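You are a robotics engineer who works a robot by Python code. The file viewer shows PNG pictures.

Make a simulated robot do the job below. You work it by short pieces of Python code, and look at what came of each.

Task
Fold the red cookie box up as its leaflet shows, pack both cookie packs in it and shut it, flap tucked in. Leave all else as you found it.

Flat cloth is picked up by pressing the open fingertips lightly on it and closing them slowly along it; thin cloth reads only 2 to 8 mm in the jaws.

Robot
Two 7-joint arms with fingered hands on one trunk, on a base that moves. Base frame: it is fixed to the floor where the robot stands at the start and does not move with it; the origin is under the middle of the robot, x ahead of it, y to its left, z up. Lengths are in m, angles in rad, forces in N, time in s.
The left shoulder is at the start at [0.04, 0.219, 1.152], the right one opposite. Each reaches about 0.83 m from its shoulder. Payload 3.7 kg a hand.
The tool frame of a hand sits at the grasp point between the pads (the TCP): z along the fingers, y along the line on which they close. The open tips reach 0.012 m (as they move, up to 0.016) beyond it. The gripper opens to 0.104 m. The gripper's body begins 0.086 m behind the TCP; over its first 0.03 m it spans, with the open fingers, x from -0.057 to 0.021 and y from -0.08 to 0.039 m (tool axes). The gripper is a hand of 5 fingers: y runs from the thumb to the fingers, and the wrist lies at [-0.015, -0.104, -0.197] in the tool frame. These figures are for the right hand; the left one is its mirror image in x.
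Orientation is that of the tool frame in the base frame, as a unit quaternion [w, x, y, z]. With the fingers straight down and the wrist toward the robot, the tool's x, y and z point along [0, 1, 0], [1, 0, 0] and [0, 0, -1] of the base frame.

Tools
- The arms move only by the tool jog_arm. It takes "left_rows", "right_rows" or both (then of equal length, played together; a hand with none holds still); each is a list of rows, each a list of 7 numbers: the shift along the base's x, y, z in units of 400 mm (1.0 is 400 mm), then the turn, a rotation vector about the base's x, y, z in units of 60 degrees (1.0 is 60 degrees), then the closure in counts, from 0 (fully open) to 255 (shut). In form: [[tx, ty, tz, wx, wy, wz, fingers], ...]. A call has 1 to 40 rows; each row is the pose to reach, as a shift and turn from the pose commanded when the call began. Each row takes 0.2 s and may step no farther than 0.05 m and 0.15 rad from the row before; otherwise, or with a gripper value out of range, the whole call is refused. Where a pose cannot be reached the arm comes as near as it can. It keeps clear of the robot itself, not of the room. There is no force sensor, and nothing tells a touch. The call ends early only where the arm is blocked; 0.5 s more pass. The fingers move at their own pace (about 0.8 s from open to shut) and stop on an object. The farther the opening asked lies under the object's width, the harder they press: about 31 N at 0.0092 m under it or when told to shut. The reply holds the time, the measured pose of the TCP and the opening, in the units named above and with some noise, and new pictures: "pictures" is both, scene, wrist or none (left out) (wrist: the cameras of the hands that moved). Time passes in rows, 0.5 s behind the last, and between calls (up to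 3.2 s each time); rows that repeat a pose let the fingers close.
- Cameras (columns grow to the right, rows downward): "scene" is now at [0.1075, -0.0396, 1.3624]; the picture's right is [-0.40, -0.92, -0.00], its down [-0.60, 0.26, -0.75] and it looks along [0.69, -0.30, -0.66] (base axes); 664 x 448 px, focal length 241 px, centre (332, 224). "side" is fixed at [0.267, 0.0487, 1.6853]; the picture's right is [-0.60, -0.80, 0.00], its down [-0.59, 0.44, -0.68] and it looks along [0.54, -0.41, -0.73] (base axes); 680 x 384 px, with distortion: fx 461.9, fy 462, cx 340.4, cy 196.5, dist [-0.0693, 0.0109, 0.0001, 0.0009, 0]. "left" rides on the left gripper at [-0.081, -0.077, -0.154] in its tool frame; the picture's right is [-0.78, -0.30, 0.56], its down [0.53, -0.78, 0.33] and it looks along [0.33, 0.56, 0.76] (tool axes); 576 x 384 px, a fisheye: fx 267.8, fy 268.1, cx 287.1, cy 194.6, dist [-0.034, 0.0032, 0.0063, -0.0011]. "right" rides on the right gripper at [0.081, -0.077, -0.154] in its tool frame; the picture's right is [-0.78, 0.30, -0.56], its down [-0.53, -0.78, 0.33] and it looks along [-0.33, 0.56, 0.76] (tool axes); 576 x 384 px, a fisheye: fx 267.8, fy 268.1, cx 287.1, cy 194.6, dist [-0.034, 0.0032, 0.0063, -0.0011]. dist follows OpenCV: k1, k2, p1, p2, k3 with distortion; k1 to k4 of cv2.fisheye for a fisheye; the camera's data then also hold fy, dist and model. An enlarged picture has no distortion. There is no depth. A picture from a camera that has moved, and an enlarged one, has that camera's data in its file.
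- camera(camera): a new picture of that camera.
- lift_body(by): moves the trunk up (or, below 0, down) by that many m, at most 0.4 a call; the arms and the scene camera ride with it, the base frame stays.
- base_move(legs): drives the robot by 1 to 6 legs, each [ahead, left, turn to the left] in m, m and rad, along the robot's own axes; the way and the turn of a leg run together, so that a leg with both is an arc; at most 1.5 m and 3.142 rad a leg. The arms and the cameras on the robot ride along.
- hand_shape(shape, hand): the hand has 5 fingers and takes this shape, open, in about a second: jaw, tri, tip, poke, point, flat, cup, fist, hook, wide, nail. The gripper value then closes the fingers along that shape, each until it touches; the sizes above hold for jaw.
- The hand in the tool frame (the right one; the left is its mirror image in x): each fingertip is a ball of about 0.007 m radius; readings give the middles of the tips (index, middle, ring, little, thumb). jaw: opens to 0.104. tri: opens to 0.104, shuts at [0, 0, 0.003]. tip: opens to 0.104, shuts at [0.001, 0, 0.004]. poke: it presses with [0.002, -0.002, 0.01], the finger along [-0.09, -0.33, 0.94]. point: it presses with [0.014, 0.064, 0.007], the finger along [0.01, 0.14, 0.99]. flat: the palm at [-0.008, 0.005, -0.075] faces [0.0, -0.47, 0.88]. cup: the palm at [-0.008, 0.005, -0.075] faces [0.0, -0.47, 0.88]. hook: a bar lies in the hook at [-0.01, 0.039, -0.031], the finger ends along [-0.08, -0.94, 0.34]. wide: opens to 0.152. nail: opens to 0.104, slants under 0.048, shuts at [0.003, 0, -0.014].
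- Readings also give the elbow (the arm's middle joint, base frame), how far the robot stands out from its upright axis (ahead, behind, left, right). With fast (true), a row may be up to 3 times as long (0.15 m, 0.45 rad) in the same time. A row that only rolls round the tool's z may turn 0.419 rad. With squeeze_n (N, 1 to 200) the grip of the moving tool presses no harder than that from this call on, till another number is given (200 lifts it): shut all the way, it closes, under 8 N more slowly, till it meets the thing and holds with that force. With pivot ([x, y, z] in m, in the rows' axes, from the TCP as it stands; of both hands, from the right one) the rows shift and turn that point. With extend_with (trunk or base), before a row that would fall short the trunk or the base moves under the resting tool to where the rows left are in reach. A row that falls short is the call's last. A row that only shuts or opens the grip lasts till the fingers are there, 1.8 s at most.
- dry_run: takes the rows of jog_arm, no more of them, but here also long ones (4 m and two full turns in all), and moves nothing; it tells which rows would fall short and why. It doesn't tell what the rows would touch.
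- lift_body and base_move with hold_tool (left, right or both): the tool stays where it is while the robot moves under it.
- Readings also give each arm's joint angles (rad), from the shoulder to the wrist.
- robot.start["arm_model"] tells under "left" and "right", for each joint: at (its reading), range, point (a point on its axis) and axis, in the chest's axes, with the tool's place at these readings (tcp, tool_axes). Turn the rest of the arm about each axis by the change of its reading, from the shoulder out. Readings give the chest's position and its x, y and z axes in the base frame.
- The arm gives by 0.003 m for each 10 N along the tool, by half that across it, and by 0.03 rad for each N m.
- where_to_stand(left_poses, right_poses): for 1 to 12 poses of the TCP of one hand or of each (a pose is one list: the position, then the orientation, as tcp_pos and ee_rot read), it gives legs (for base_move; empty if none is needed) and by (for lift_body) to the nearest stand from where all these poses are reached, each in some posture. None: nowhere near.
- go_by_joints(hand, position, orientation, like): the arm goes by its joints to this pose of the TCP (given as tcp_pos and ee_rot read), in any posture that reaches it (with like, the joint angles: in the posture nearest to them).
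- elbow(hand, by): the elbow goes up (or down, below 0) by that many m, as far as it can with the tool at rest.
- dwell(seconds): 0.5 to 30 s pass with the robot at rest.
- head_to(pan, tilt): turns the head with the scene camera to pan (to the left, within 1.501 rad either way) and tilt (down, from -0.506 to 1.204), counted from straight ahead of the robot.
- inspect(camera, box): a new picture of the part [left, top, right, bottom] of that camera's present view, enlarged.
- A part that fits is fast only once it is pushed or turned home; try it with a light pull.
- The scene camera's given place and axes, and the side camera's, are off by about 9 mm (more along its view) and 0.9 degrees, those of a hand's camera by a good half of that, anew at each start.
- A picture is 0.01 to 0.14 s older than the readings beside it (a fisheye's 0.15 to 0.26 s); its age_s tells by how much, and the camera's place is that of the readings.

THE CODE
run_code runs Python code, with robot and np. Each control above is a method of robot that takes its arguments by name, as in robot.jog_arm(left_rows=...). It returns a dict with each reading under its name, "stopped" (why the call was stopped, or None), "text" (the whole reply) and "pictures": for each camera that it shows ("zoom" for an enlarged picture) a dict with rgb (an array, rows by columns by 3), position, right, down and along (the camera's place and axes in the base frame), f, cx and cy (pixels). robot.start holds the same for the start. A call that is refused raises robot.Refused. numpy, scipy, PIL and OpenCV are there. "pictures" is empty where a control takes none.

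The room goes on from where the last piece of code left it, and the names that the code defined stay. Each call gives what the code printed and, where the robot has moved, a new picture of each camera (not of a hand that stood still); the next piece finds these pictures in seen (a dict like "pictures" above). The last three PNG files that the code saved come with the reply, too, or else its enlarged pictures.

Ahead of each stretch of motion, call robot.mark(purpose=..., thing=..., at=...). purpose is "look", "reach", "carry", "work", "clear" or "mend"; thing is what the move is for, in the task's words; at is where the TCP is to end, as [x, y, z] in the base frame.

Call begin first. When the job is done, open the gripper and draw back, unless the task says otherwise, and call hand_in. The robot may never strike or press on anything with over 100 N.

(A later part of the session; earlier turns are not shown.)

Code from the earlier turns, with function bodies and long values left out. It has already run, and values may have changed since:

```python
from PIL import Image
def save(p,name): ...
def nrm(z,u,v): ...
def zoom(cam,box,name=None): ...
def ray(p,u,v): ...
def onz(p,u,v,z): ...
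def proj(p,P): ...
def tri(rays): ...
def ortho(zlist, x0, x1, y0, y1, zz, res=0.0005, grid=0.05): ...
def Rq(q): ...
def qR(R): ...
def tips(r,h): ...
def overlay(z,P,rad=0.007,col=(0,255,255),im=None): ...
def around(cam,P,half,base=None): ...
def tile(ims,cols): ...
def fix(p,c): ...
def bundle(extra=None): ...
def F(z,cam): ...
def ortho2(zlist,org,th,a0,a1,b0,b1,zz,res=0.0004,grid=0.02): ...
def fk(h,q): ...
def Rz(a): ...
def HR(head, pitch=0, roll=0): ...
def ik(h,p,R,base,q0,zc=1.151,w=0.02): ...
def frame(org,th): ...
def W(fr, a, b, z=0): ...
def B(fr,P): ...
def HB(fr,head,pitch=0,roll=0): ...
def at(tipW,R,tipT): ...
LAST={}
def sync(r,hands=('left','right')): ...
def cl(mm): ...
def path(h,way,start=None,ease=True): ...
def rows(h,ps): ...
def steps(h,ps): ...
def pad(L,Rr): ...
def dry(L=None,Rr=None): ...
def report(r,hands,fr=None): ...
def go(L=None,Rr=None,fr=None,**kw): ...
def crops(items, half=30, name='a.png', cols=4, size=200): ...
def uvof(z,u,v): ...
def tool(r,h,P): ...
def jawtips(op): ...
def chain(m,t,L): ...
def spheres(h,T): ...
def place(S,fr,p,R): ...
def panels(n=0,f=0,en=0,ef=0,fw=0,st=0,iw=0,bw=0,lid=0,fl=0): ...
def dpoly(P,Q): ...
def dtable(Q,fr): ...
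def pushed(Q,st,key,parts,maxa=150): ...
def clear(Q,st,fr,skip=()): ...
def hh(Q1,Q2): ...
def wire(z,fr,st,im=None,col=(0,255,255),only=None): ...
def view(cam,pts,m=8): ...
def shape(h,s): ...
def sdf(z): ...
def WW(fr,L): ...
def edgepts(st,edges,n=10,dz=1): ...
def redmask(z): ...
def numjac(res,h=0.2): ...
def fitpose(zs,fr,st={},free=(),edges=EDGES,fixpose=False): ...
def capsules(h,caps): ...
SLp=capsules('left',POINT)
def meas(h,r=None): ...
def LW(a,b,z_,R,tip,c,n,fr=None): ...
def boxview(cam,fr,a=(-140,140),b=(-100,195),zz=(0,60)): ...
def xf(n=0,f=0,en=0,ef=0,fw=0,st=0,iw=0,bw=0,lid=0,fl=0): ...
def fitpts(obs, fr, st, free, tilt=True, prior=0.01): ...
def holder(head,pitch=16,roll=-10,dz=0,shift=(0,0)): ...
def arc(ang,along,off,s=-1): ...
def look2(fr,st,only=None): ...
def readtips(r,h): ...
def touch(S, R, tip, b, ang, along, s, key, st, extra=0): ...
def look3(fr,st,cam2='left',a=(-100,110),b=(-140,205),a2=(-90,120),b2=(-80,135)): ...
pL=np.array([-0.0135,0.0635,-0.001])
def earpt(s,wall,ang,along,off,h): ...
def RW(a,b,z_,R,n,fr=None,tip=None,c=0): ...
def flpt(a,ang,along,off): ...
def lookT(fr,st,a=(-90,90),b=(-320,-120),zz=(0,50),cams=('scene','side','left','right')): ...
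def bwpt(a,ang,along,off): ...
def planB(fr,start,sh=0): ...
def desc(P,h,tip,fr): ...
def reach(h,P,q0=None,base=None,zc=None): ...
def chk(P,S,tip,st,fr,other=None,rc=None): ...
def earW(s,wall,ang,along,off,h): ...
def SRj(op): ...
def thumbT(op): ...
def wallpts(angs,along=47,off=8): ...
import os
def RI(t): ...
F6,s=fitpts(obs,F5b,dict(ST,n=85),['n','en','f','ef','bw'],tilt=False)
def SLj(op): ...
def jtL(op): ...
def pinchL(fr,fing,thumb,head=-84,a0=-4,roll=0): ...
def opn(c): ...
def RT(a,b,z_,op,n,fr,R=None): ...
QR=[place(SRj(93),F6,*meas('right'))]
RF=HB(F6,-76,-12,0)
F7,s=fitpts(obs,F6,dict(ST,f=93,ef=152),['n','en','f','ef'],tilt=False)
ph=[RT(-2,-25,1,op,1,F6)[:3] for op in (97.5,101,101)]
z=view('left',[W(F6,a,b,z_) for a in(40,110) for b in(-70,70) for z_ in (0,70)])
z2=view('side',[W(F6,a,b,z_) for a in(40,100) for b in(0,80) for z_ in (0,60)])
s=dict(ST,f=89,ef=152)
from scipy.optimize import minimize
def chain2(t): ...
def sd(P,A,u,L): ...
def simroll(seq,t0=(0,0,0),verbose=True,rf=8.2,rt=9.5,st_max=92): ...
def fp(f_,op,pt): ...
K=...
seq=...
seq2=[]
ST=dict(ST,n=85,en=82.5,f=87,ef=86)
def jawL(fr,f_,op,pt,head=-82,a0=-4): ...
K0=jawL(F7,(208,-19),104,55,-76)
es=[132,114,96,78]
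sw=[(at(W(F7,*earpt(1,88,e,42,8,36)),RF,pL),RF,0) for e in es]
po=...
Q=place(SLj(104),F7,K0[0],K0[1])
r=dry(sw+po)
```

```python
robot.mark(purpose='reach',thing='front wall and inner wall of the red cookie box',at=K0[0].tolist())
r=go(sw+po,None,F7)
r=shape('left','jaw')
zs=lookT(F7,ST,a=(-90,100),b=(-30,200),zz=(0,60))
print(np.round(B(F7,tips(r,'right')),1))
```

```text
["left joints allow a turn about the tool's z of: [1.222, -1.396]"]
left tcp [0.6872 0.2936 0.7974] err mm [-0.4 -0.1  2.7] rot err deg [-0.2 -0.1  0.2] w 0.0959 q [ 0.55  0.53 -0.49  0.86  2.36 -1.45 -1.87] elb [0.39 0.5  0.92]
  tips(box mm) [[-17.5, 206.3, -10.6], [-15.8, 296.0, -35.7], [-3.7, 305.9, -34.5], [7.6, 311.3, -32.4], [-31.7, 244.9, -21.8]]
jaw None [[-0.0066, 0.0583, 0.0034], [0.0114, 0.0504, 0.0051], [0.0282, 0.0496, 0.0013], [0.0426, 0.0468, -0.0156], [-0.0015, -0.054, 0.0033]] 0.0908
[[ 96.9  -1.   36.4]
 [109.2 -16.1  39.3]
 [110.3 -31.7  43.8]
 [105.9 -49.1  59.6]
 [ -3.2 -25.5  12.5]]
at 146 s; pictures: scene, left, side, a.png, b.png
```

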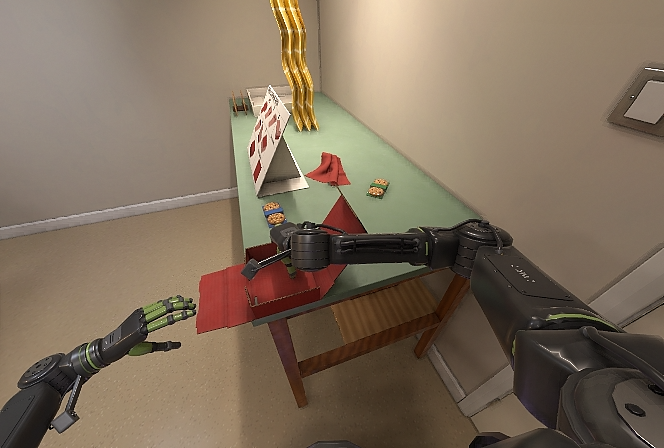

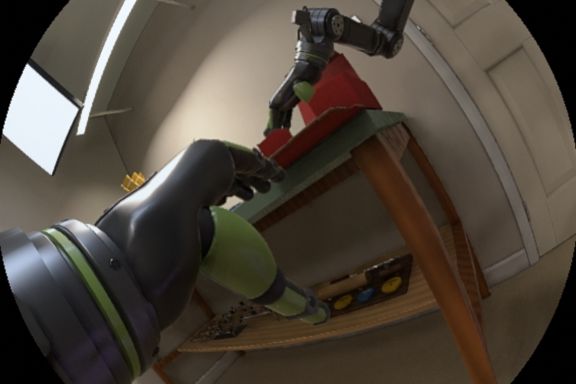

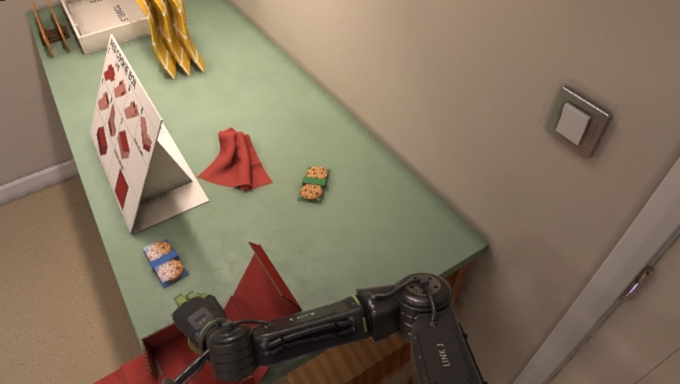

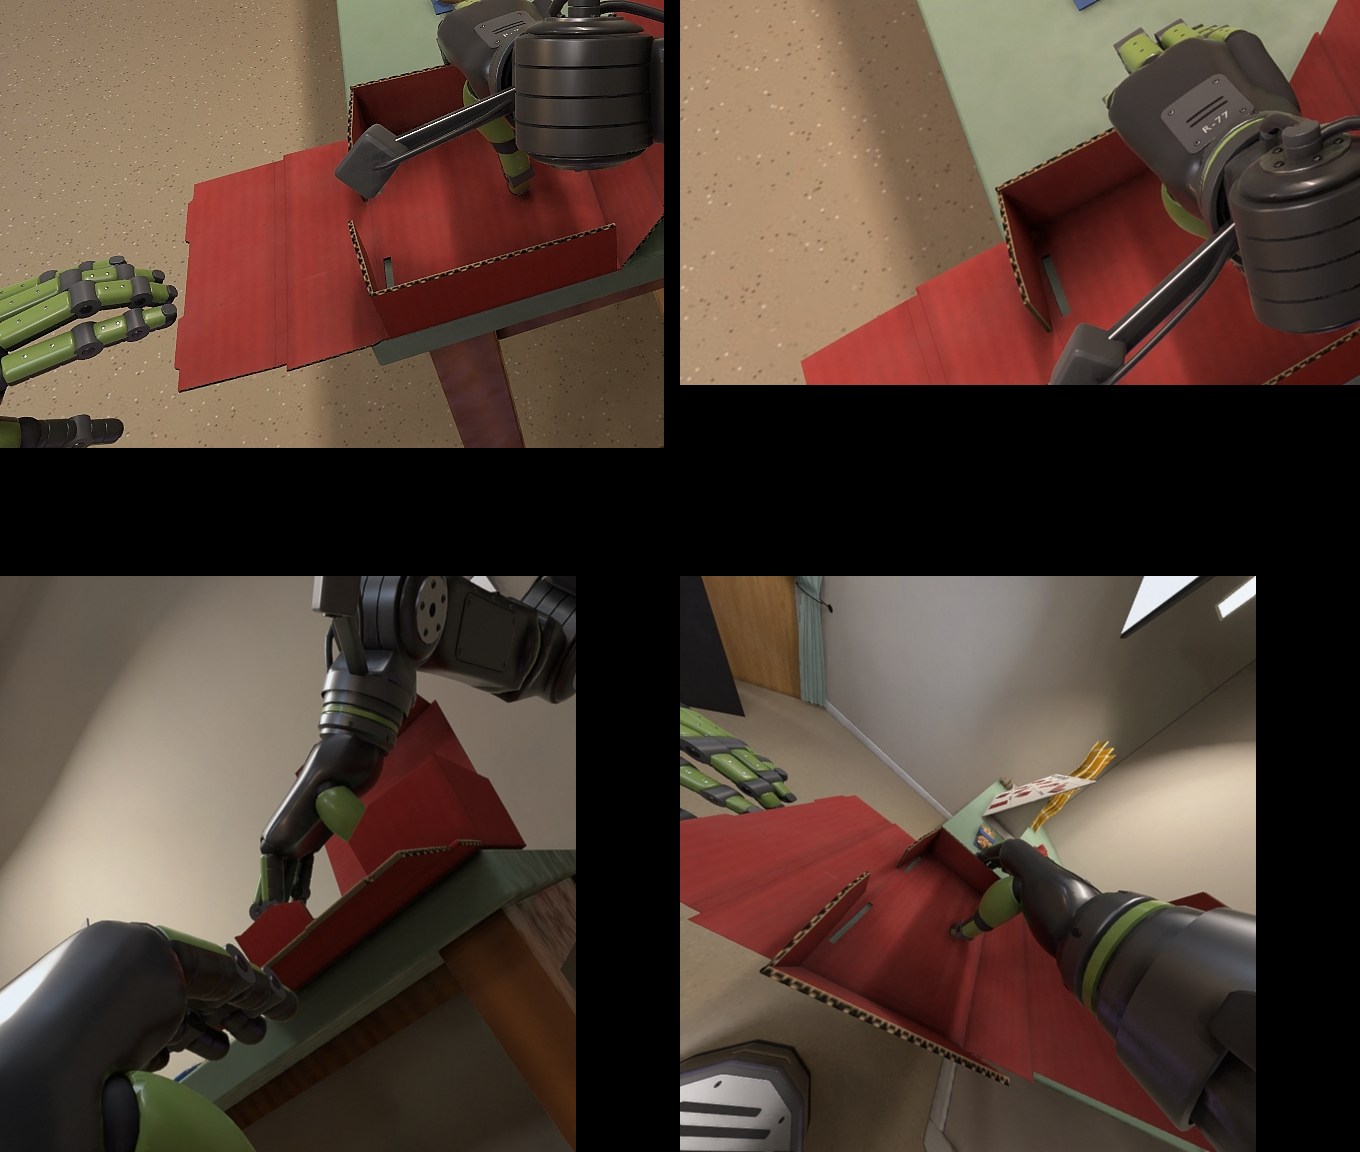

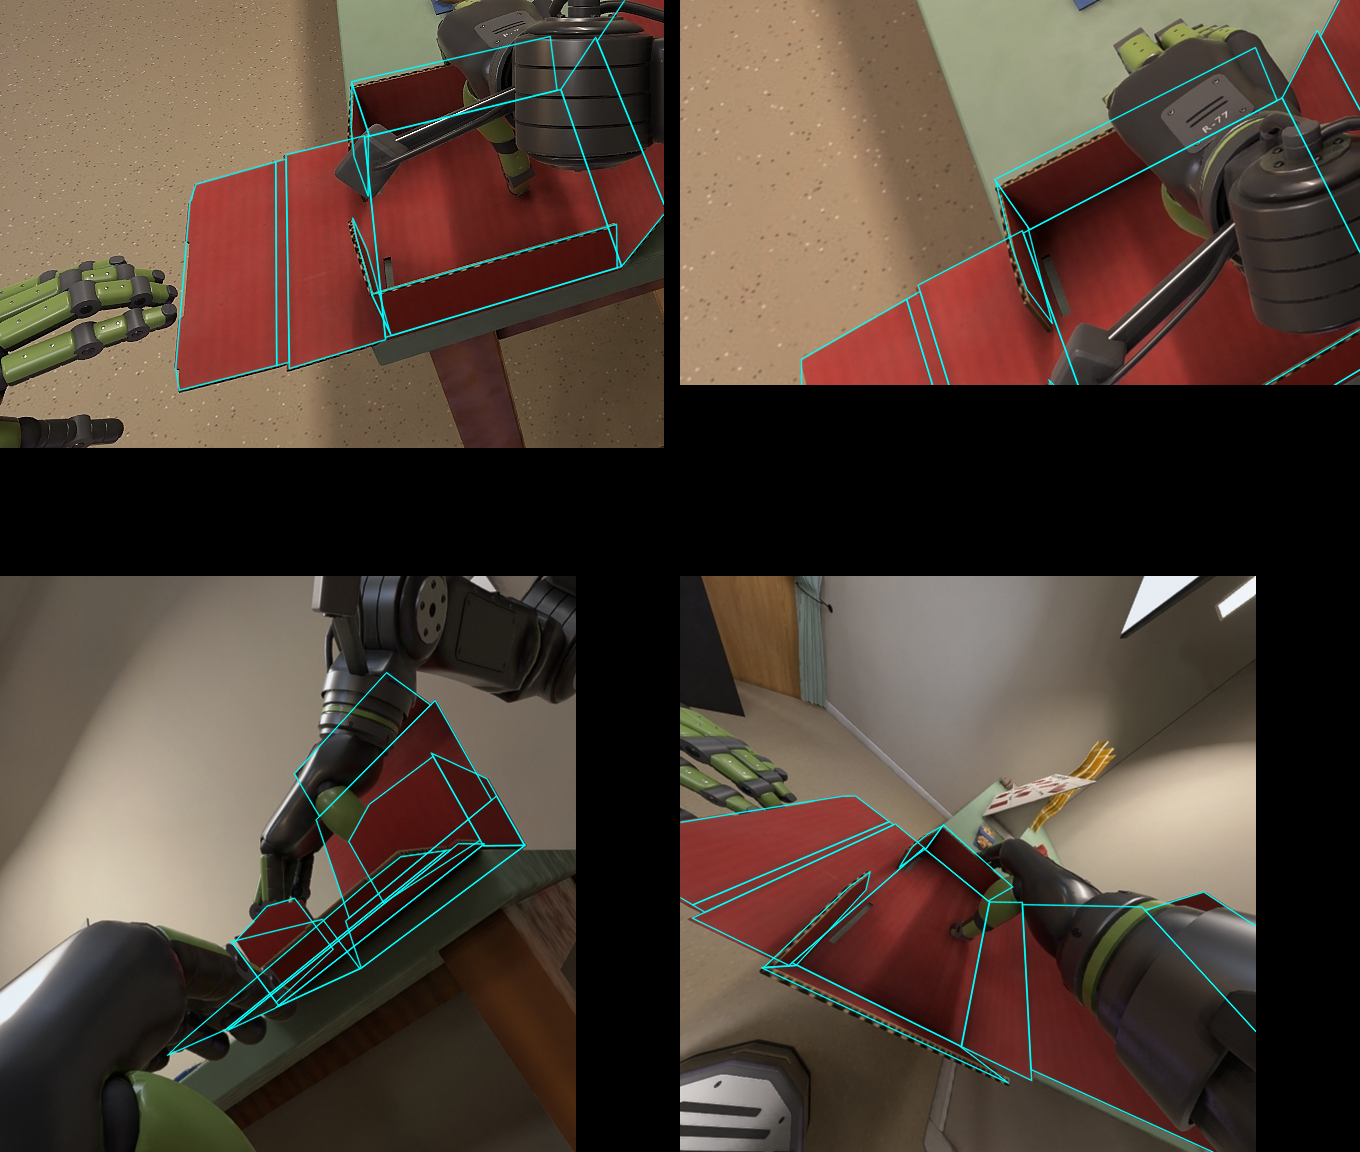

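```python
ST=dict(ST,f=92,ef=85)
K=[((200,-26),52,64,-76,2),((175,-24),52,69,-76,2),((174,8),52,70,-77,2),((166,40),52,70,-78,2),((147,68),52,69,-80,2),((120,85),52,68,-82,2),((93,91),52,66,-84,2),((71,93),52,63,-86,2),((51,93.5),52,59,-87,3)]
seq=[fp(k[0],k[1],k[2]) for k in K[1:]]
seq2=[]
for i in range(len(seq)-1):
    for s_ in (0,0.5): seq2.append(tuple(np.array(seq[i][j])*(1-s_)+np.array(seq[i+1][j])*s_ for j in (0,1)))
o=simroll(seq2+[seq[-1]])
p1=path('left',[jawL(F7,k[0],k[1],k[2],k[3],-3)+(k[4],) for k in K])
rc=reach('left',p1)
QR=[place(SRj(95),F7,*meas('right'))]
for i,(x,c) in enumerate(zip(p1,rc)):
    Q=place(SLj(opn(x[2])),F7,x[0],x[1]); T=B(F7,x[0]+jtL(opn(x[2]))@x[1].T/1000)
    print(i,np.round(T[0]),np.round(T[4]),clear(Q,ST,F7) if i<5 else round(dtable(Q,F7).min()),hh(Q,QR[0]),round(c[0],1),np.round(c[1],2))
r=dry(p1)
```

```text
[175. -24.] [199. -86.] ang [-0. -0. -0.] phi 0 d 40 gap 17 | thumb along 125 gap 78 H2 [135.   1.]
[174.  -8.] [198. -71.] ang [ 0. -0. -0.] phi 0 d 39 gap 1 | thumb along 124 gap 62 H2 [135.   1.]
[174.   8.] [197. -55.] ang [8. 0. 0.] phi 9 d 38 gap 0 | thumb along 114 gap 64 H2 [135.  10.]
[170.  24.] [193. -39.] ang [16.  3.  1.] phi 20 d 37 gap 0 | thumb along 103 gap 63 H2 [133.  19.]
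[166.  40.] [189. -23.] ang [23.  6.  4.] phi 34 d 38 gap 0 | thumb along 97 gap 58 H2 [130.  26.]
[156.  54.] [180.  -9.] ang [30. 10.  7.] phi 48 d 36 gap 0 | thumb along 87 gap 52 H2 [126.  33.]
[147.  68.] [171.   6.] ang [38. 13.  9.] phi 60 d 37 gap 0 | thumb along 80 gap 46 H2 [121.  40.]
[134.  76.] [158.  14.] ang [45. 16. 12.] phi 73 d 34 gap 0 | thumb along 69 gap 41 H2 [116.  46.]
[120.  85.] [145.  23.] ang [51. 20. 16.] phi 87 d 35 gap 0 | thumb along 62 gap 33 H2 [110.  51.]
[106.  88.] [133.  27.] ang [57. 24. 19.] phi 100 d 33 gap 0 | thumb along 53 gap 27 H2 [104.  54.]
[93. 91.] [120.  30.] ang [60. 31. 25.] phi 115 d 35 gap 0 | thumb along 48 gap 17 H2 [101.  56.]
[82. 92.] [111.  32.] ang [61. 37. 30.] phi 128 d 39 gap 0 | thumb along 45 gap 8 H2 [100.  56.]
[71. 93.] [101.  34.] ang [62. 40. 34.] phi 137 d 44 gap 0 | thumb along 42 gap 0 H2 [98. 57.]
[61. 93.] [93. 35.] ang [74. 35. 31.] phi 140 d 41 gap 0 | thumb along 38 gap 0 H2 [87. 61.]
[51. 94.] [85. 36.] ang [86. 28. 25.] phi 139 d 38 gap 0 | thumb along 36 gap 0 H2 [74. 62.]
0 [-10. 207. -22.] [ -16.  256. -101.] {} (219, 0, 4) 0.0 [ 0.57  0.48 -0.48  0.79  2.38 -1.49 -1.9 ]
1 [ -9. 199. -26.] [-10. 230. -85.] {'iw': (10, 1)} (212, 0, 4) 0.0 [ 0.57  0.42 -0.46  0.73  2.42 -1.53 -1.94]
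2 [ -9. 184. -25.] [ -9. 211. -86.] {'iw': (-1, 1)} (197, 0, 4) 0.0 [ 0.57  0.38 -0.45  0.7   2.44 -1.54 -1.97]
3 [ -9. 174. -24.] [ -9. 200. -86.] {'iw': (-7, 1)} (187, 0, 4) 0.0 [ 0.57  0.35 -0.45  0.68  2.45 -1.55 -1.99]
4 [ -9. 174. -12.] [ -9. 199. -74.] {'iw': (-8, 1)} (185, 0, 4) 0.0 [ 0.56  0.36 -0.44  0.74  2.46 -1.53 -1.96]
5 [ -9. 173.   8.] [ -8. 198. -54.] 84 (176, 0, 7) 0.0 [ 0.54  0.39 -0.44  0.84  2.47 -1.49 -1.9 ]
6 [ -9. 170.  24.] [ -8. 195. -38.] 84 (164, 0, 7) 0.0 [ 0.53  0.41 -0.43  0.92  2.47 -1.46 -1.85]
7 [ -9. 165.  40.] [ -8. 190. -22.] 85 (150, 0, 7) 0.0 [ 0.53  0.42 -0.43  0.99  2.48 -1.42 -1.81]
8 [ -9. 157.  55.] [ -8. 182.  -7.] 86 (136, 0, 7) 0.0 [ 0.53  0.43 -0.44  1.05  2.47 -1.39 -1.76]
9 [ -9. 147.  68.] [ -7. 172.   6.] 82 (121, 0, 7) 0.0 [ 0.54  0.43 -0.46  1.1   2.46 -1.35 -1.72]
10 [ -9. 134.  78.] [ -7. 160.  17.] 71 (107, 0, 7) 0.0 [ 0.55  0.43 -0.47  1.14  2.45 -1.32 -1.69]
11 [ -9. 120.  85.] [ -7. 146.  24.] 60 (94, 0, 7) 0.0 [ 0.57  0.42 -0.49  1.16  2.43 -1.3  -1.66]
12 [ -9. 106.  89.] [ -6. 133.  28.] 50 (84, 0, 7) 0.0 [ 0.58  0.4  -0.51  1.18  2.41 -1.28 -1.64]
13 [-9. 93. 91.] [ -6. 122.  31.] 41 (75, 0, 7) 0.0 [ 0.6   0.39 -0.53  1.19  2.39 -1.26 -1.62]
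14 [-9. 81. 92.] [ -6. 111.  33.] 35 (69, 0, 7) 0.0 [ 0.63  0.38 -0.56  1.19  2.37 -1.25 -1.6 ]
15 [-9. 71. 93.] [ -5. 103.  34.] 32 (64, 0, 7) 0.0 [ 0.65  0.37 -0.58  1.2   2.35 -1.24 -1.58]
16 [-9. 62. 93.] [-5. 96. 36.] 30 (59, 0, 7) 0.0 [ 0.66  0.37 -0.6   1.21  2.33 -1.22 -1.55]
17 [-9. 55. 94.] [-5. 89. 37.] 29 (53, 2, 5) 0.0 [ 0.68  0.37 -0.62  1.23  2.3  -1.2  -1.53]
18 [-9. 51. 94.] [-5. 87. 37.] 29 (49, 2, 5) 0.0 [ 0.68  0.37 -0.63  1.23  2.29 -1.19 -1.52]
left rows 19 max step [0.02  0.093]
every row is in reach
left fingertips at the last pose, as now bent (base frame): [[0.674, 0.09, 0.976], [0.691, 0.087, 0.976], [0.707, 0.09, 0.979], [0.724, 0.107, 0.986], [0.682, 0.15, 0.876]]
at 148 s; pictures: scene, side
```

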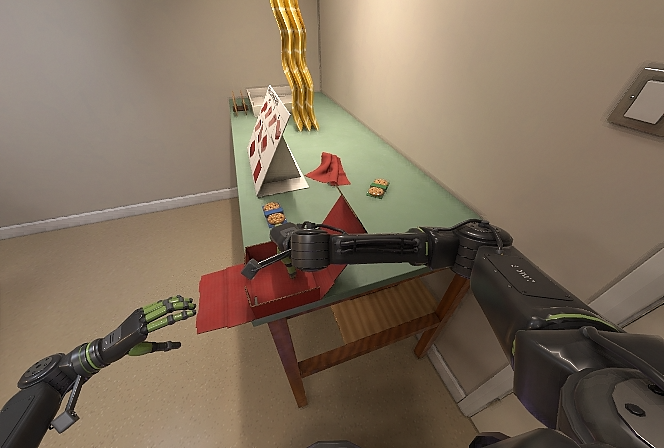

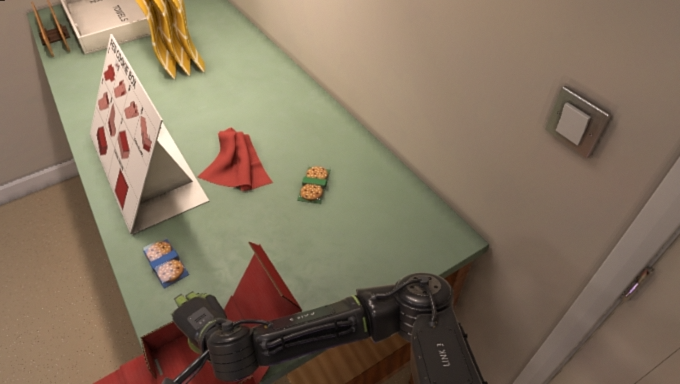

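```python
K=[((203,-33),52,63,-76,2),((178,-37),52,69,-76,2),((175,6),52,70,-77,3),((166,40),52,70,-78,2),((147,68),52,69,-80,2),((120,85),52,68,-82,2),((93,91),52,66,-84,2)]
p1=path('left',[jawL(F7,k[0],k[1],k[2],k[3],-3)+(k[4],) for k in K])
r=dry(p1)
if 'every row' in r['text']:
    robot.mark(purpose='work',thing='front wall of the red cookie box',at=p1[-1][0].tolist())
    r=go(p1,None,F7)
    print(r['left_fingertips']); print(np.round(B(F7,tips(r,'right')),1))
    zs=lookT(F7,dict(ST,fw=60,st=31,iw=25),a=(-90,100),b=(0,140),zz=(0,110))
```

```text
left rows 15 max step [0.018 0.085]
every row is in reach
left fingertips at the last pose, as now bent (base frame): [[0.679, 0.134, 0.975], [0.696, 0.132, 0.975], [0.712, 0.136, 0.978], [0.727, 0.155, 0.983], [0.683, 0.182, 0.868]]
["left joints allow a turn about the tool's z of: [1.745, -1.222]"]
left tcp [0.684  0.1595 0.924 ] err mm [-0.4  0.   1.8] rot err deg [-0.3 -0.1  0.1] w 0.0514 q [ 0.58  0.38 -0.48  1.21  2.36 -1.28 -1.59] elb [0.41 0.45 0.91]
  tips(box mm) [[-9.2, 92.6, 93.2], [7.7, 94.2, 93.9], [23.4, 99.0, 95.2], [36.5, 111.1, 102.1], [-6.4, 120.9, 32.0]]
[[-0.0057, 0.0332, 0.004], [0.0112, 0.0339, 0.0039], [0.0273, 0.0339, 0.0006], [0.0417, 0.0359, -0.0119], [-0.0001, -0.034, 0.0031]]
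[[105.    0.6  39.8]
 [109.4 -16.4  39. ]
 [110.5 -32.   43.5]
 [106.2 -49.4  59.2]
 [ -3.  -25.6  12.3]]
at 154 s; pictures: scene, left, side, a.png, b.png
```

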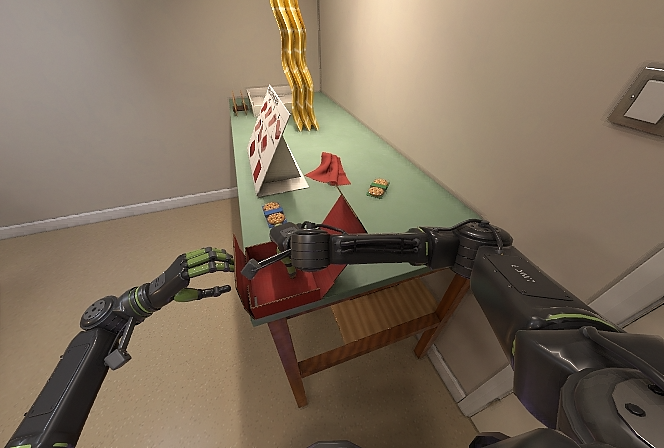

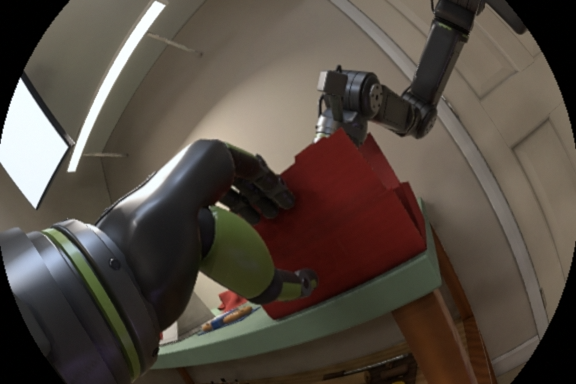

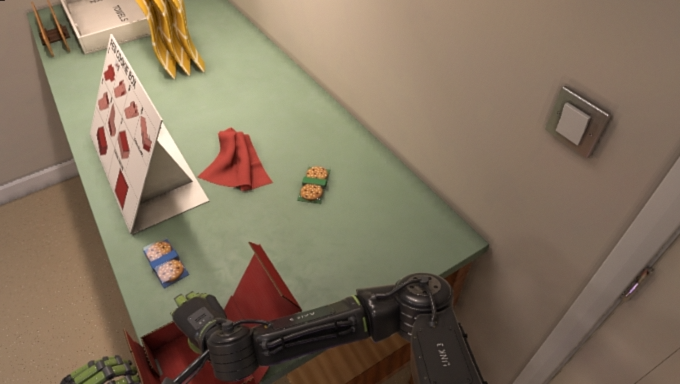

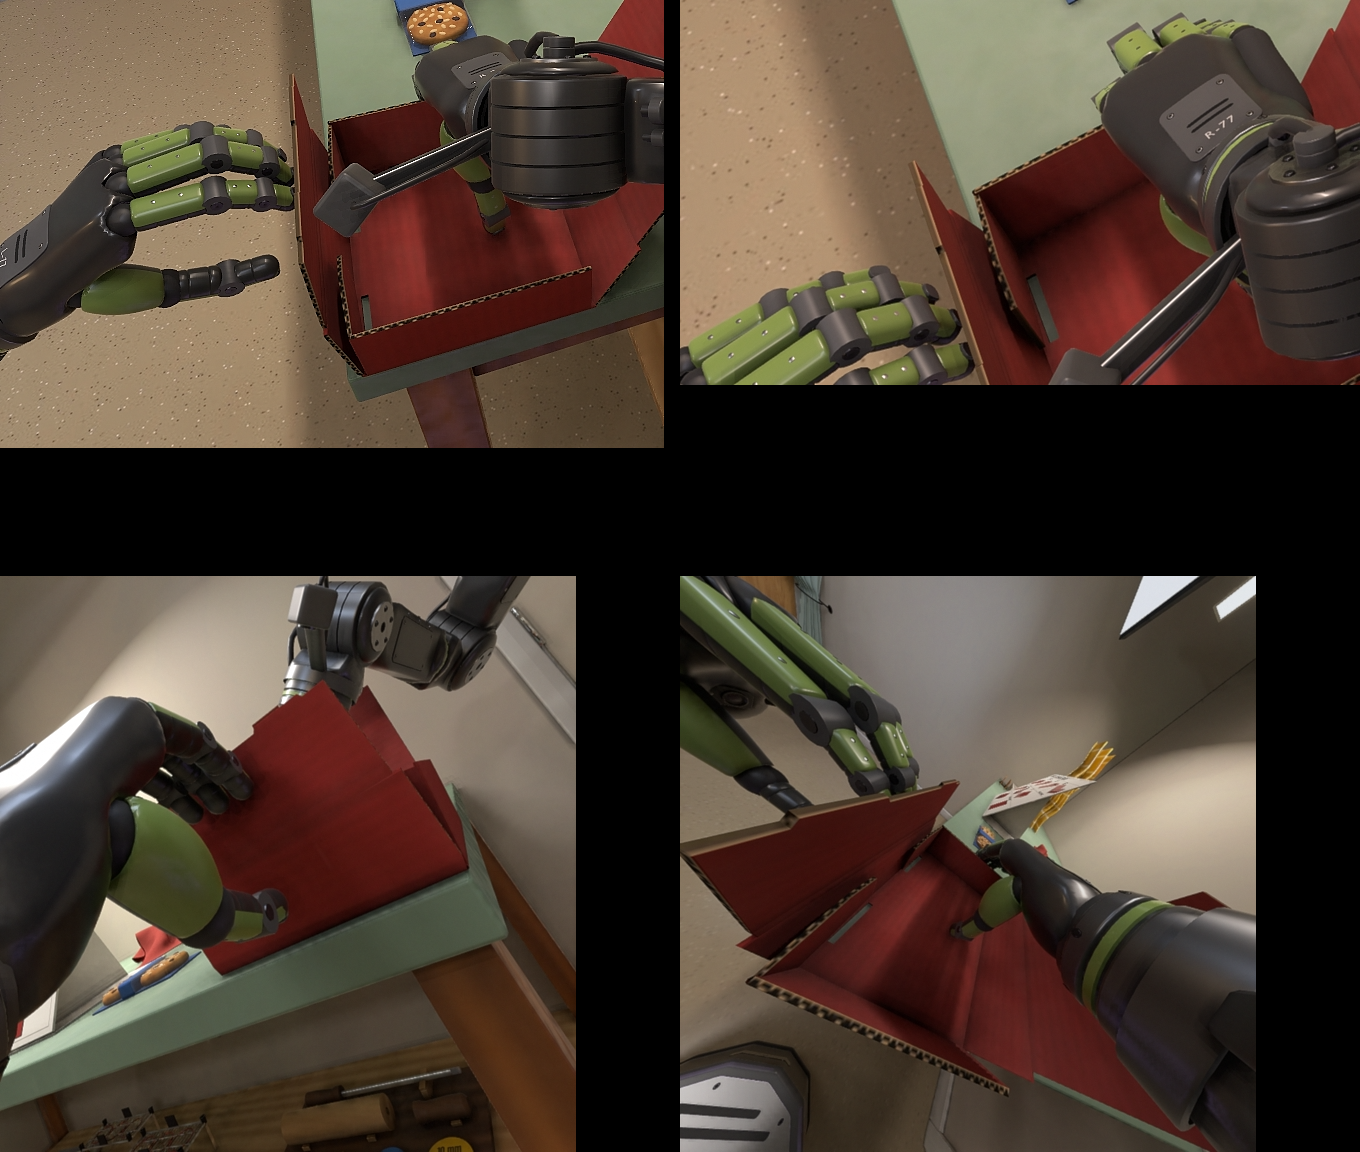

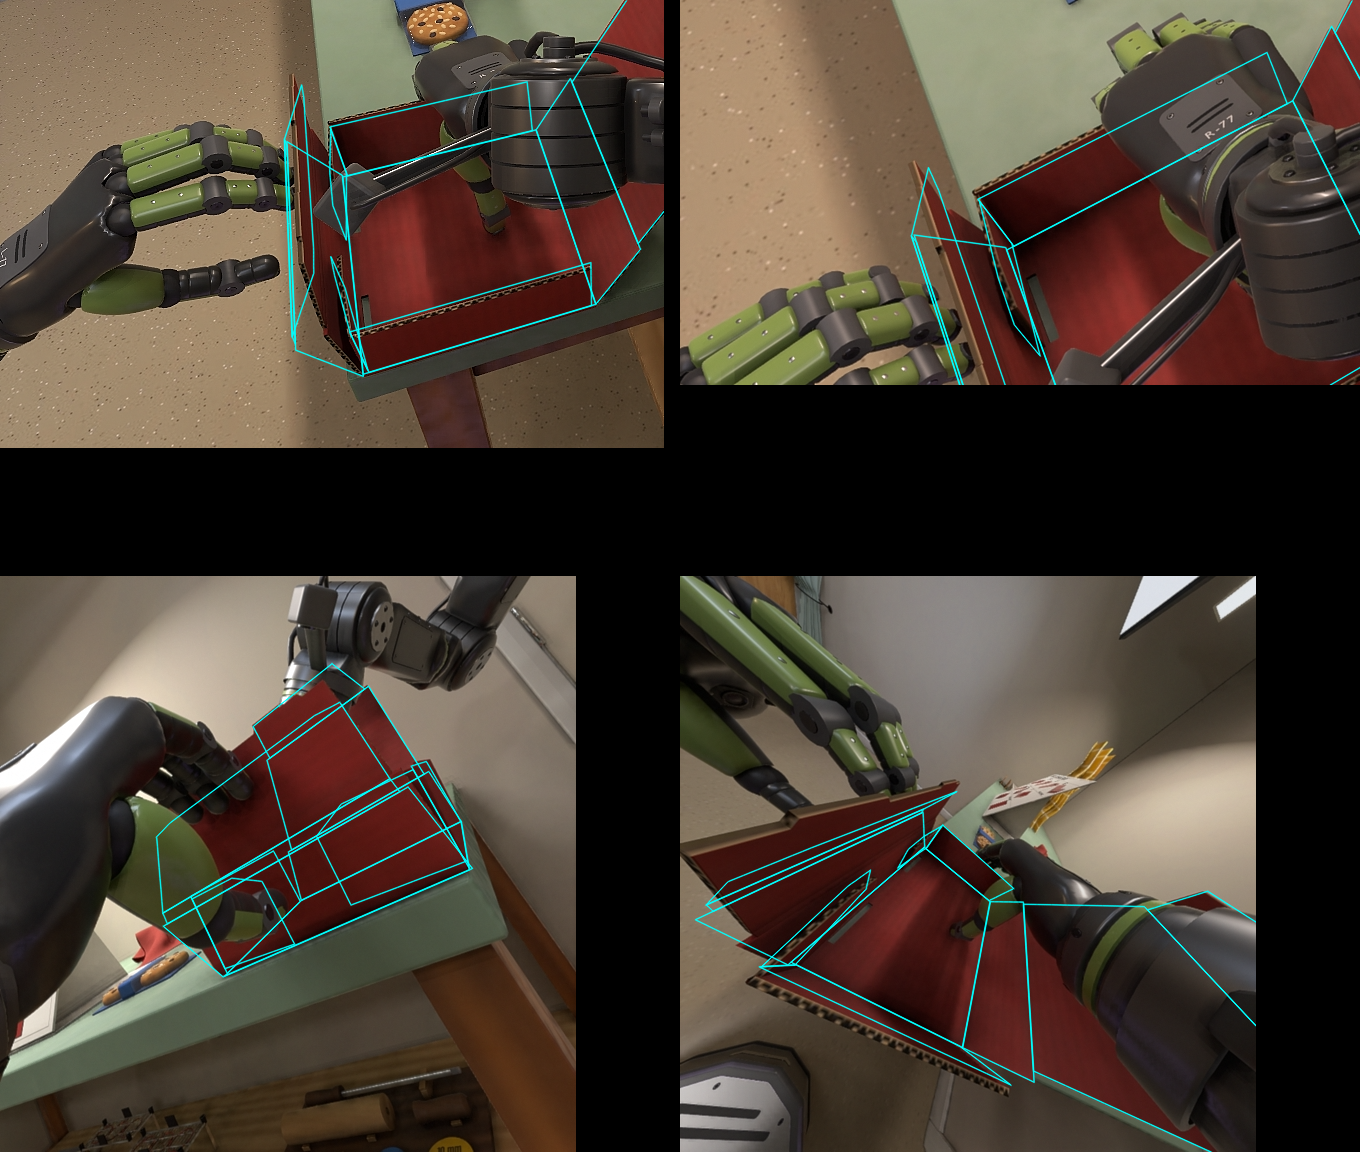

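```python
obs=[(zs['scene'],(325,336),'fw',(-83,128.5)),(zs['scene'],(301,262),'iw',(-76,188.5)),(zs['scene'],(293,73),'iw',(76,188.5)),(zs['scene'],(311,128),'fw',(83,128.5)),
(zs['right'],(57,369),'fw',(-83,128.5)),(zs['right'],(279,206),'iw',(76,188.5)),(zs['left'],(323,106),'iw',(-76,188.5,0)),(zs['left'],(404,196),'fw',(-83,128.5,0)),(zs['left'],(468,292),'fw',(-83,73.5,0)),(zs['side'],(235,162),'iw',(76,188.5)),
(zs['scene'],(351,336),'n',(-137,70)),(zs['scene'],(590,269),'n',(-137,-72)),(zs['right'],(68,404),'n',(-137,70)),(zs['right'],(329,517),'n',(-137,-72)),(zs['scene'],(330,123),'f',(137,70)),(zs['side'],(296,193),'f',(137,70)),
(zs['scene'],(339,257),'en',(-125,130)),(zs['right'],(196,302),'en',(-125,130)),(zs['side'],(358,346),'ef',(125,130))]
F8,s=fitpts(obs,F7,dict(ST,fw=80,st=8,iw=8),['n','en','f','ef','fw','st','iw'],tilt=False)
Image.fromarray(tile([wire(zs[c],F8,s) for c in zs],2)).save('a.png'); os.remove('b.png')
H,u=chain2([s['fw'],s['st'],s['iw']]); print(np.round(H,1)); T=B(F8,tips(LAST['r'],'left')); print(np.round(T,1)); print([np.round(sd(t[1:],H[2],u[2],53),1) for t in T[:3]])
```

```text
shift [-0.5 -0.4 -0. ] rot [ 0.  -0.  -0.1] yaw -5.0 table frame [ 80.9 -83.2] {'n': 81.8, 'en': 88.5, 'f': 90.3, 'ef': 89.0, 'fw': 80.1, 'st': -14.3, 'iw': 29.5} res [ 0.9  0.7  0.6  0.6  1.3  1.8  1.8  0.   2.   1.4  0.7  1.8  1.2  1.   1.4  1.6  2.1  2.  15. ]
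[[ 73.5   1.2]
 [ 83.   55.3]
 [ 85.8  61.7]
 [ 81.  114.5]]
[[ -8.8  93.   93.2]
 [  8.   94.7  93.9]
 [ 23.7  99.4  95.2]
 [ 36.8 111.6 102.1]
 [ -6.2 121.3  32. ]]
[array([30.7, 10. ]), array([31.2, 11.8]), array([32.1, 16.6])]
at 154 s; pictures: a.png
```

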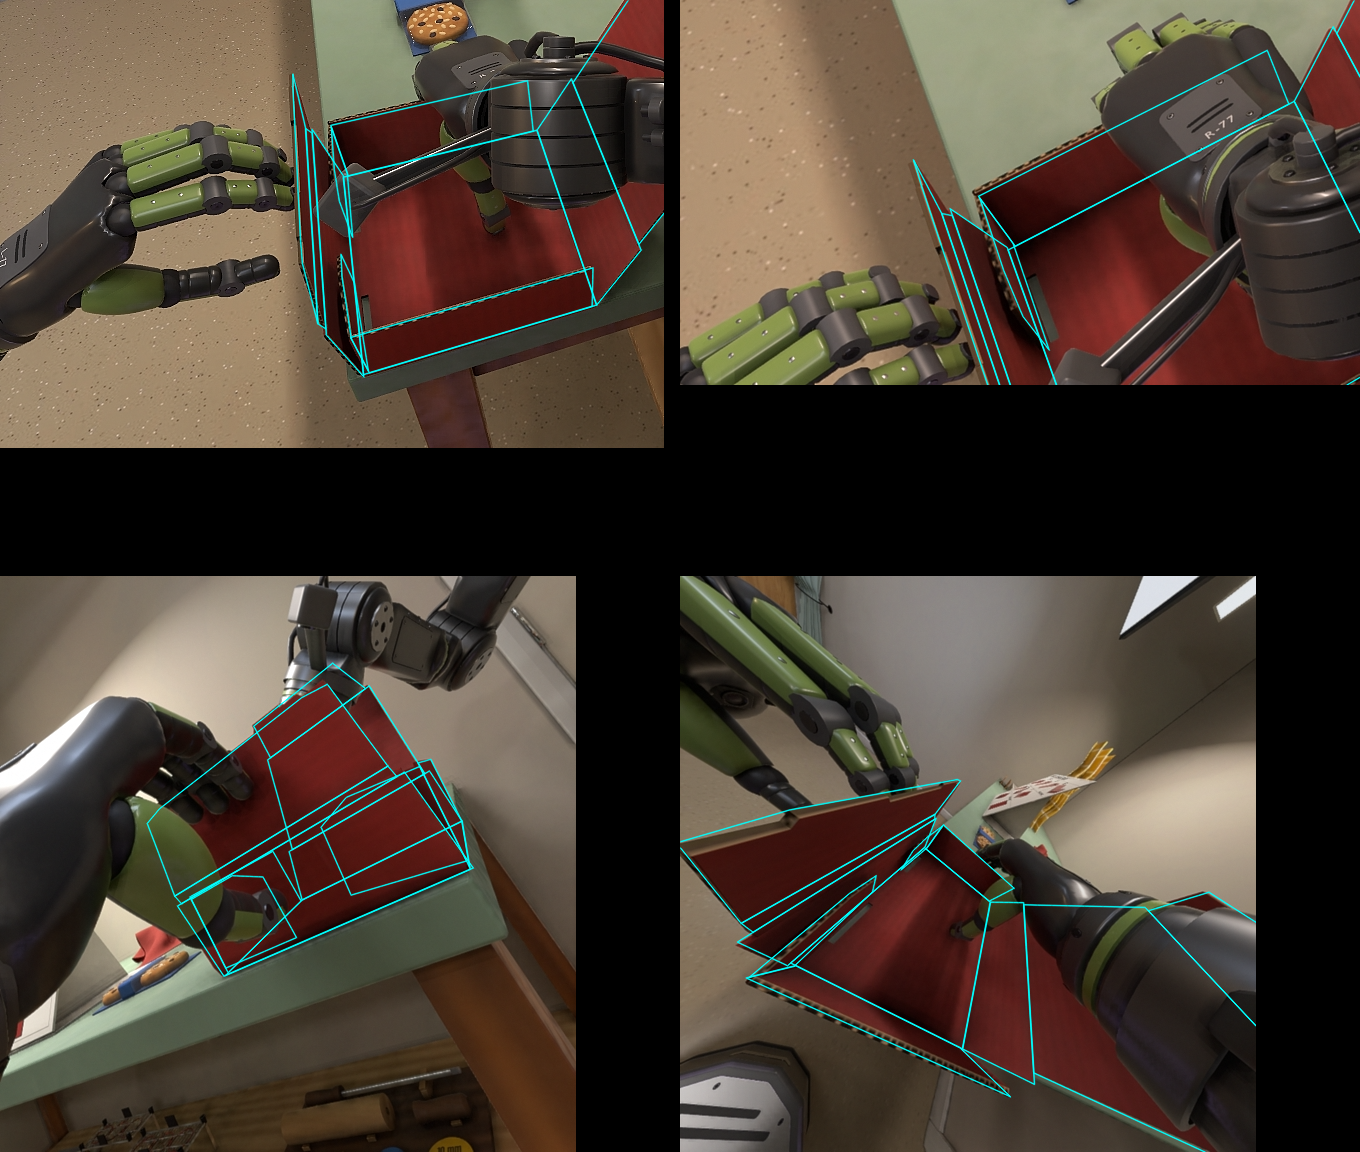

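```python
def pj(fr,f_,th_,head,n,a0=-3):
    d=np.array(f_,float)-th_; D=np.hypot(*d); pt=np.degrees(np.arctan2(d[1],-d[0]))+np.degrees(1.2/D)
    return jawL(fr,f_,max(0,(D-15.5)/103.5*104),pt,head,a0)+(n,)
way=[jawL(F8,(72,97),52,62.5,-86,-3)+(2,),jawL(F8,(52,95.5),52,60,-87,-3)+(2,),pj(F8,(37,84),(84,37),-88,2),pj(F8,(33,76),(84,36.5),-88,1)]
p2=path('left',way)
for x in p2:
    T=B(F8,x[0]+jtL(opn(x[2]))@x[1].T/1000); Q=place(SLj(opn(x[2])),F8,x[0],x[1]); print(np.round(T[1]),np.round(T[4]),round(opn(x[2]),1),hh(Q,QR[0]))
robot.mark(purpose='work',thing='inner wall of the red cookie box',at=p2[-1][0].tolist())
r=go(p2,None,F8)
print(r['left_fingertips']); print(np.round(B(F8,tips(r,'right')),1))
ST=dict(ST,n=82,en=90,f=88,ef=90,fw=90,st=42,iw=37)
zs=lookT(F8,ST,a=(-95,95),b=(0,100),zz=(0,85))
```

```text
[ 8. 86. 94.] [ -6. 115.  35.] 52.0 (70, 0, 7)
[ 8. 73. 97.] [ -5. 104.  39.] 52.0 (62, 0, 7)
[ 8. 62. 96.] [-5. 95. 39.] 52.0 (58, 0, 7)
[ 8. 53. 95.] [-5. 87. 39.] 52.0 (50, 2, 5)
[ 8. 44. 91.] [-5. 84. 38.] 51.8 (41, 2, 5)
[ 8. 37. 84.] [-5. 84. 38.] 51.2 (32, 2, 5)
[ 8. 33. 76.] [-5. 84. 37.] 49.2 (28, 2, 5)
["left joints allow a turn about the tool's z of: [2.094, -0.698]"]
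left tcp [0.6803 0.1094 0.9211] err mm [-0.4  0.1  2. ] rot err deg [-0.1  0.2 -0. ] w 0.0486 q [ 0.83  0.43 -0.77  1.38  2.   -1.13 -1.2 ] elb [0.45 0.46 0.96]
  tips(box mm) [[-9.5, 33.5, 77.3], [7.3, 34.5, 77.5], [23.2, 35.8, 81.5], [38.5, 42.4, 93.0], [-4.6, 82.9, 38.9]]
[[-0.0062, 0.0306, 0.0044], [0.0107, 0.0304, 0.004], [0.0266, 0.0324, 0.0004], [0.0421, 0.0349, -0.0124], [0.0006, -0.0318, 0.0034]]
[[102.7   0.8  38.3]
 [110.2 -15.2  38.9]
 [111.2 -30.8  43.4]
 [106.9 -48.2  59.1]
 [ -0.4 -21.3  12.5]]
at 157 s; pictures: scene, left, side, a.png, b.png
```

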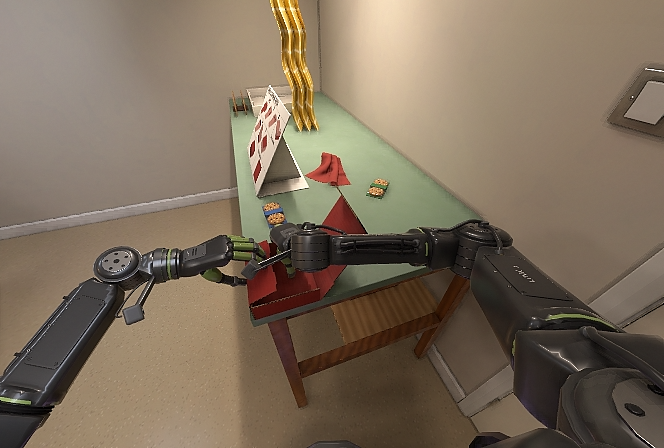

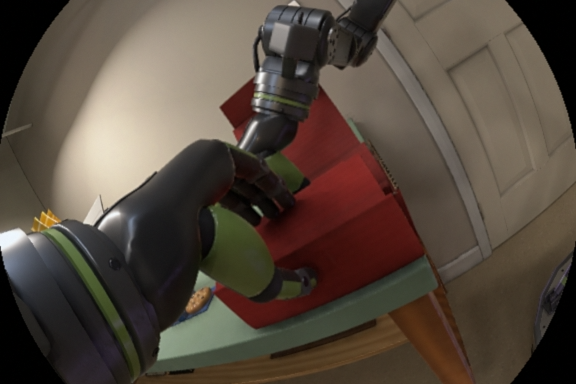

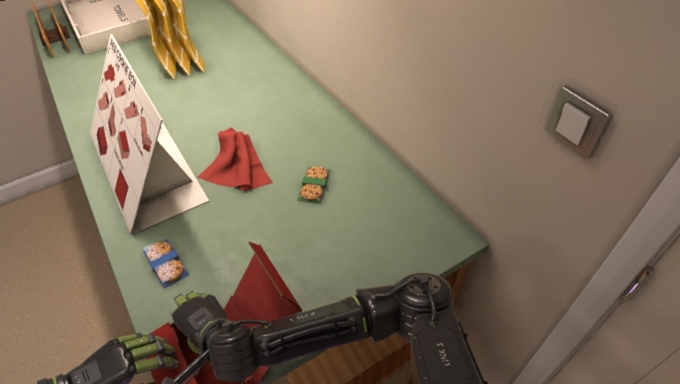

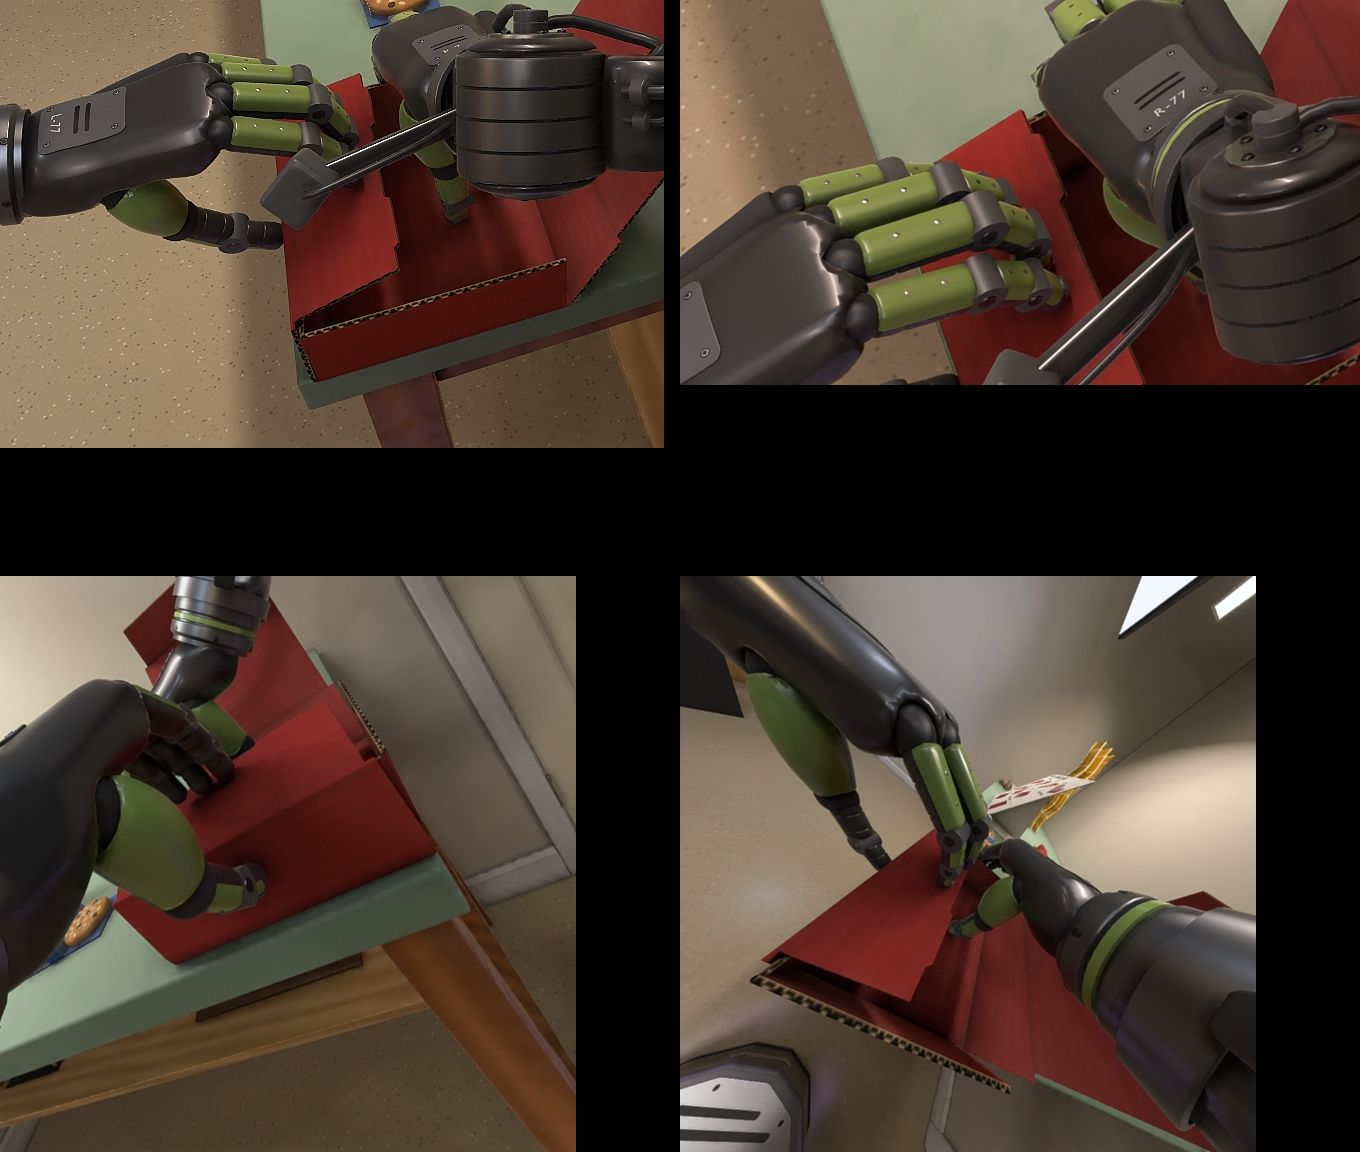

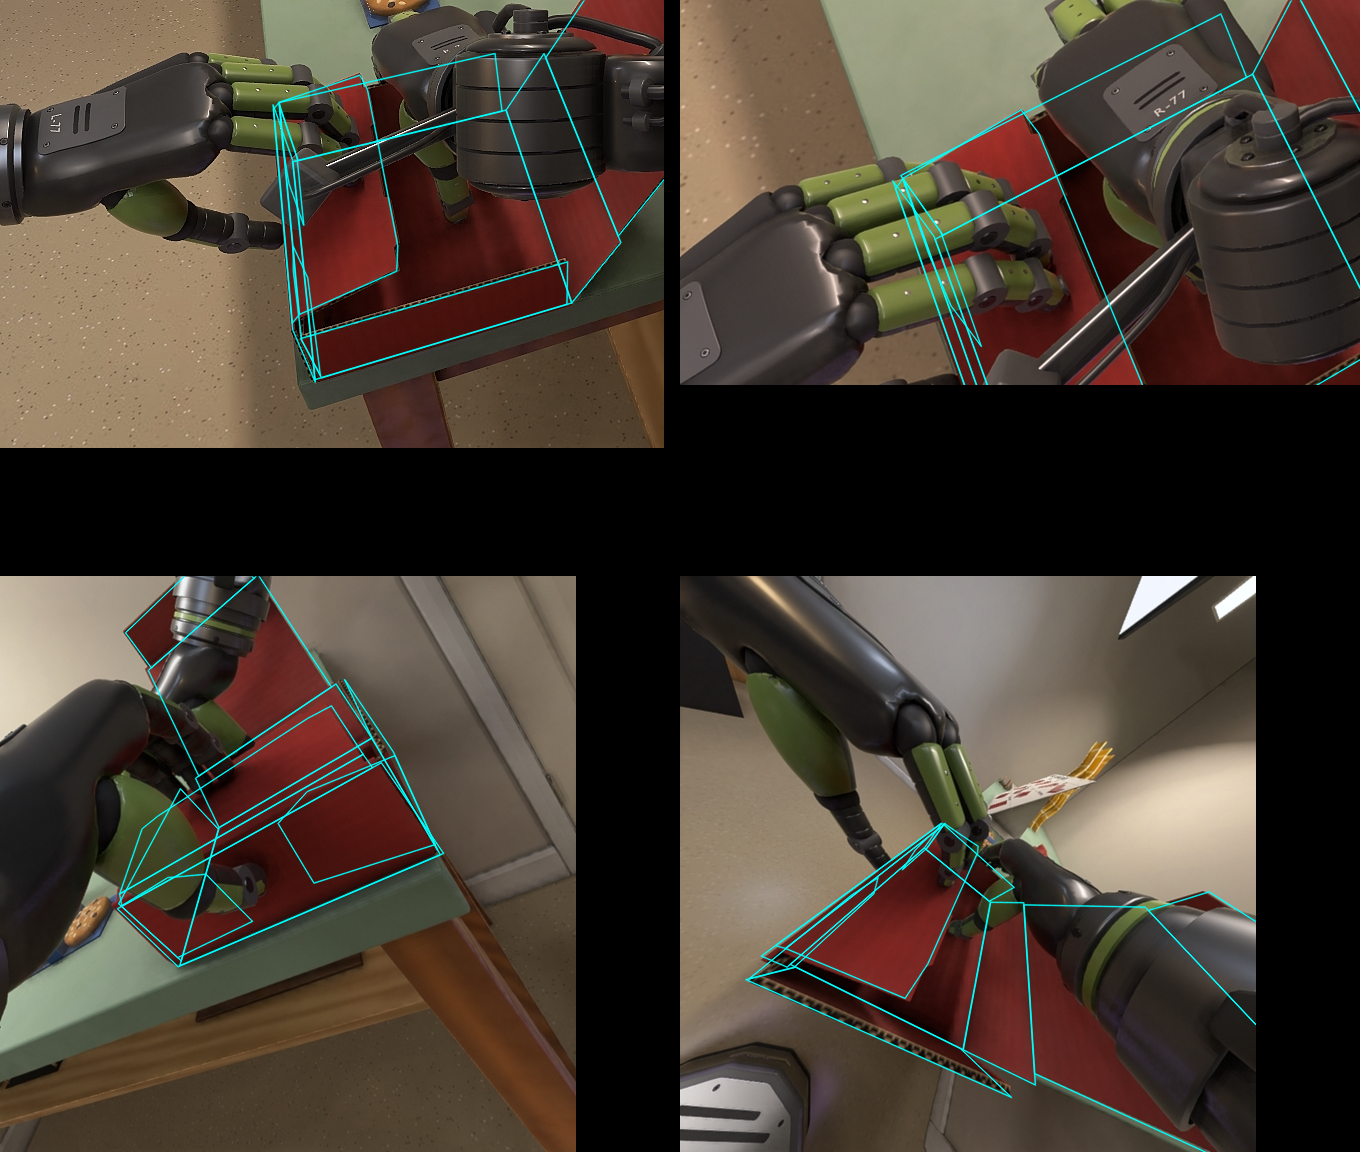

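```python
z=view('right',[W(F8,a,b,z_) for a in(-90,-40) for b in(30,80) for z_ in (30,70)]);z2=view('scene',[W(F8,a,b,z_) for a in(-95,-50) for b in(30,85) for z_ in (0,70)])
z3=view('left',[W(F8,a,b,z_) for a in(-95,-50) for b in(40,85) for z_ in (30,70)]);z4=view('side',[W(F8,a,b,z_) for a in(30,95) for b in(-10,70) for z_ in (30,70)])
Image.fromarray(tile([z['rgb'],z2['rgb'],z3['rgb'],z4['rgb']],2)).save('a.png'); os.remove('b.png')
```

```text
at 160 s; pictures: a.png
```

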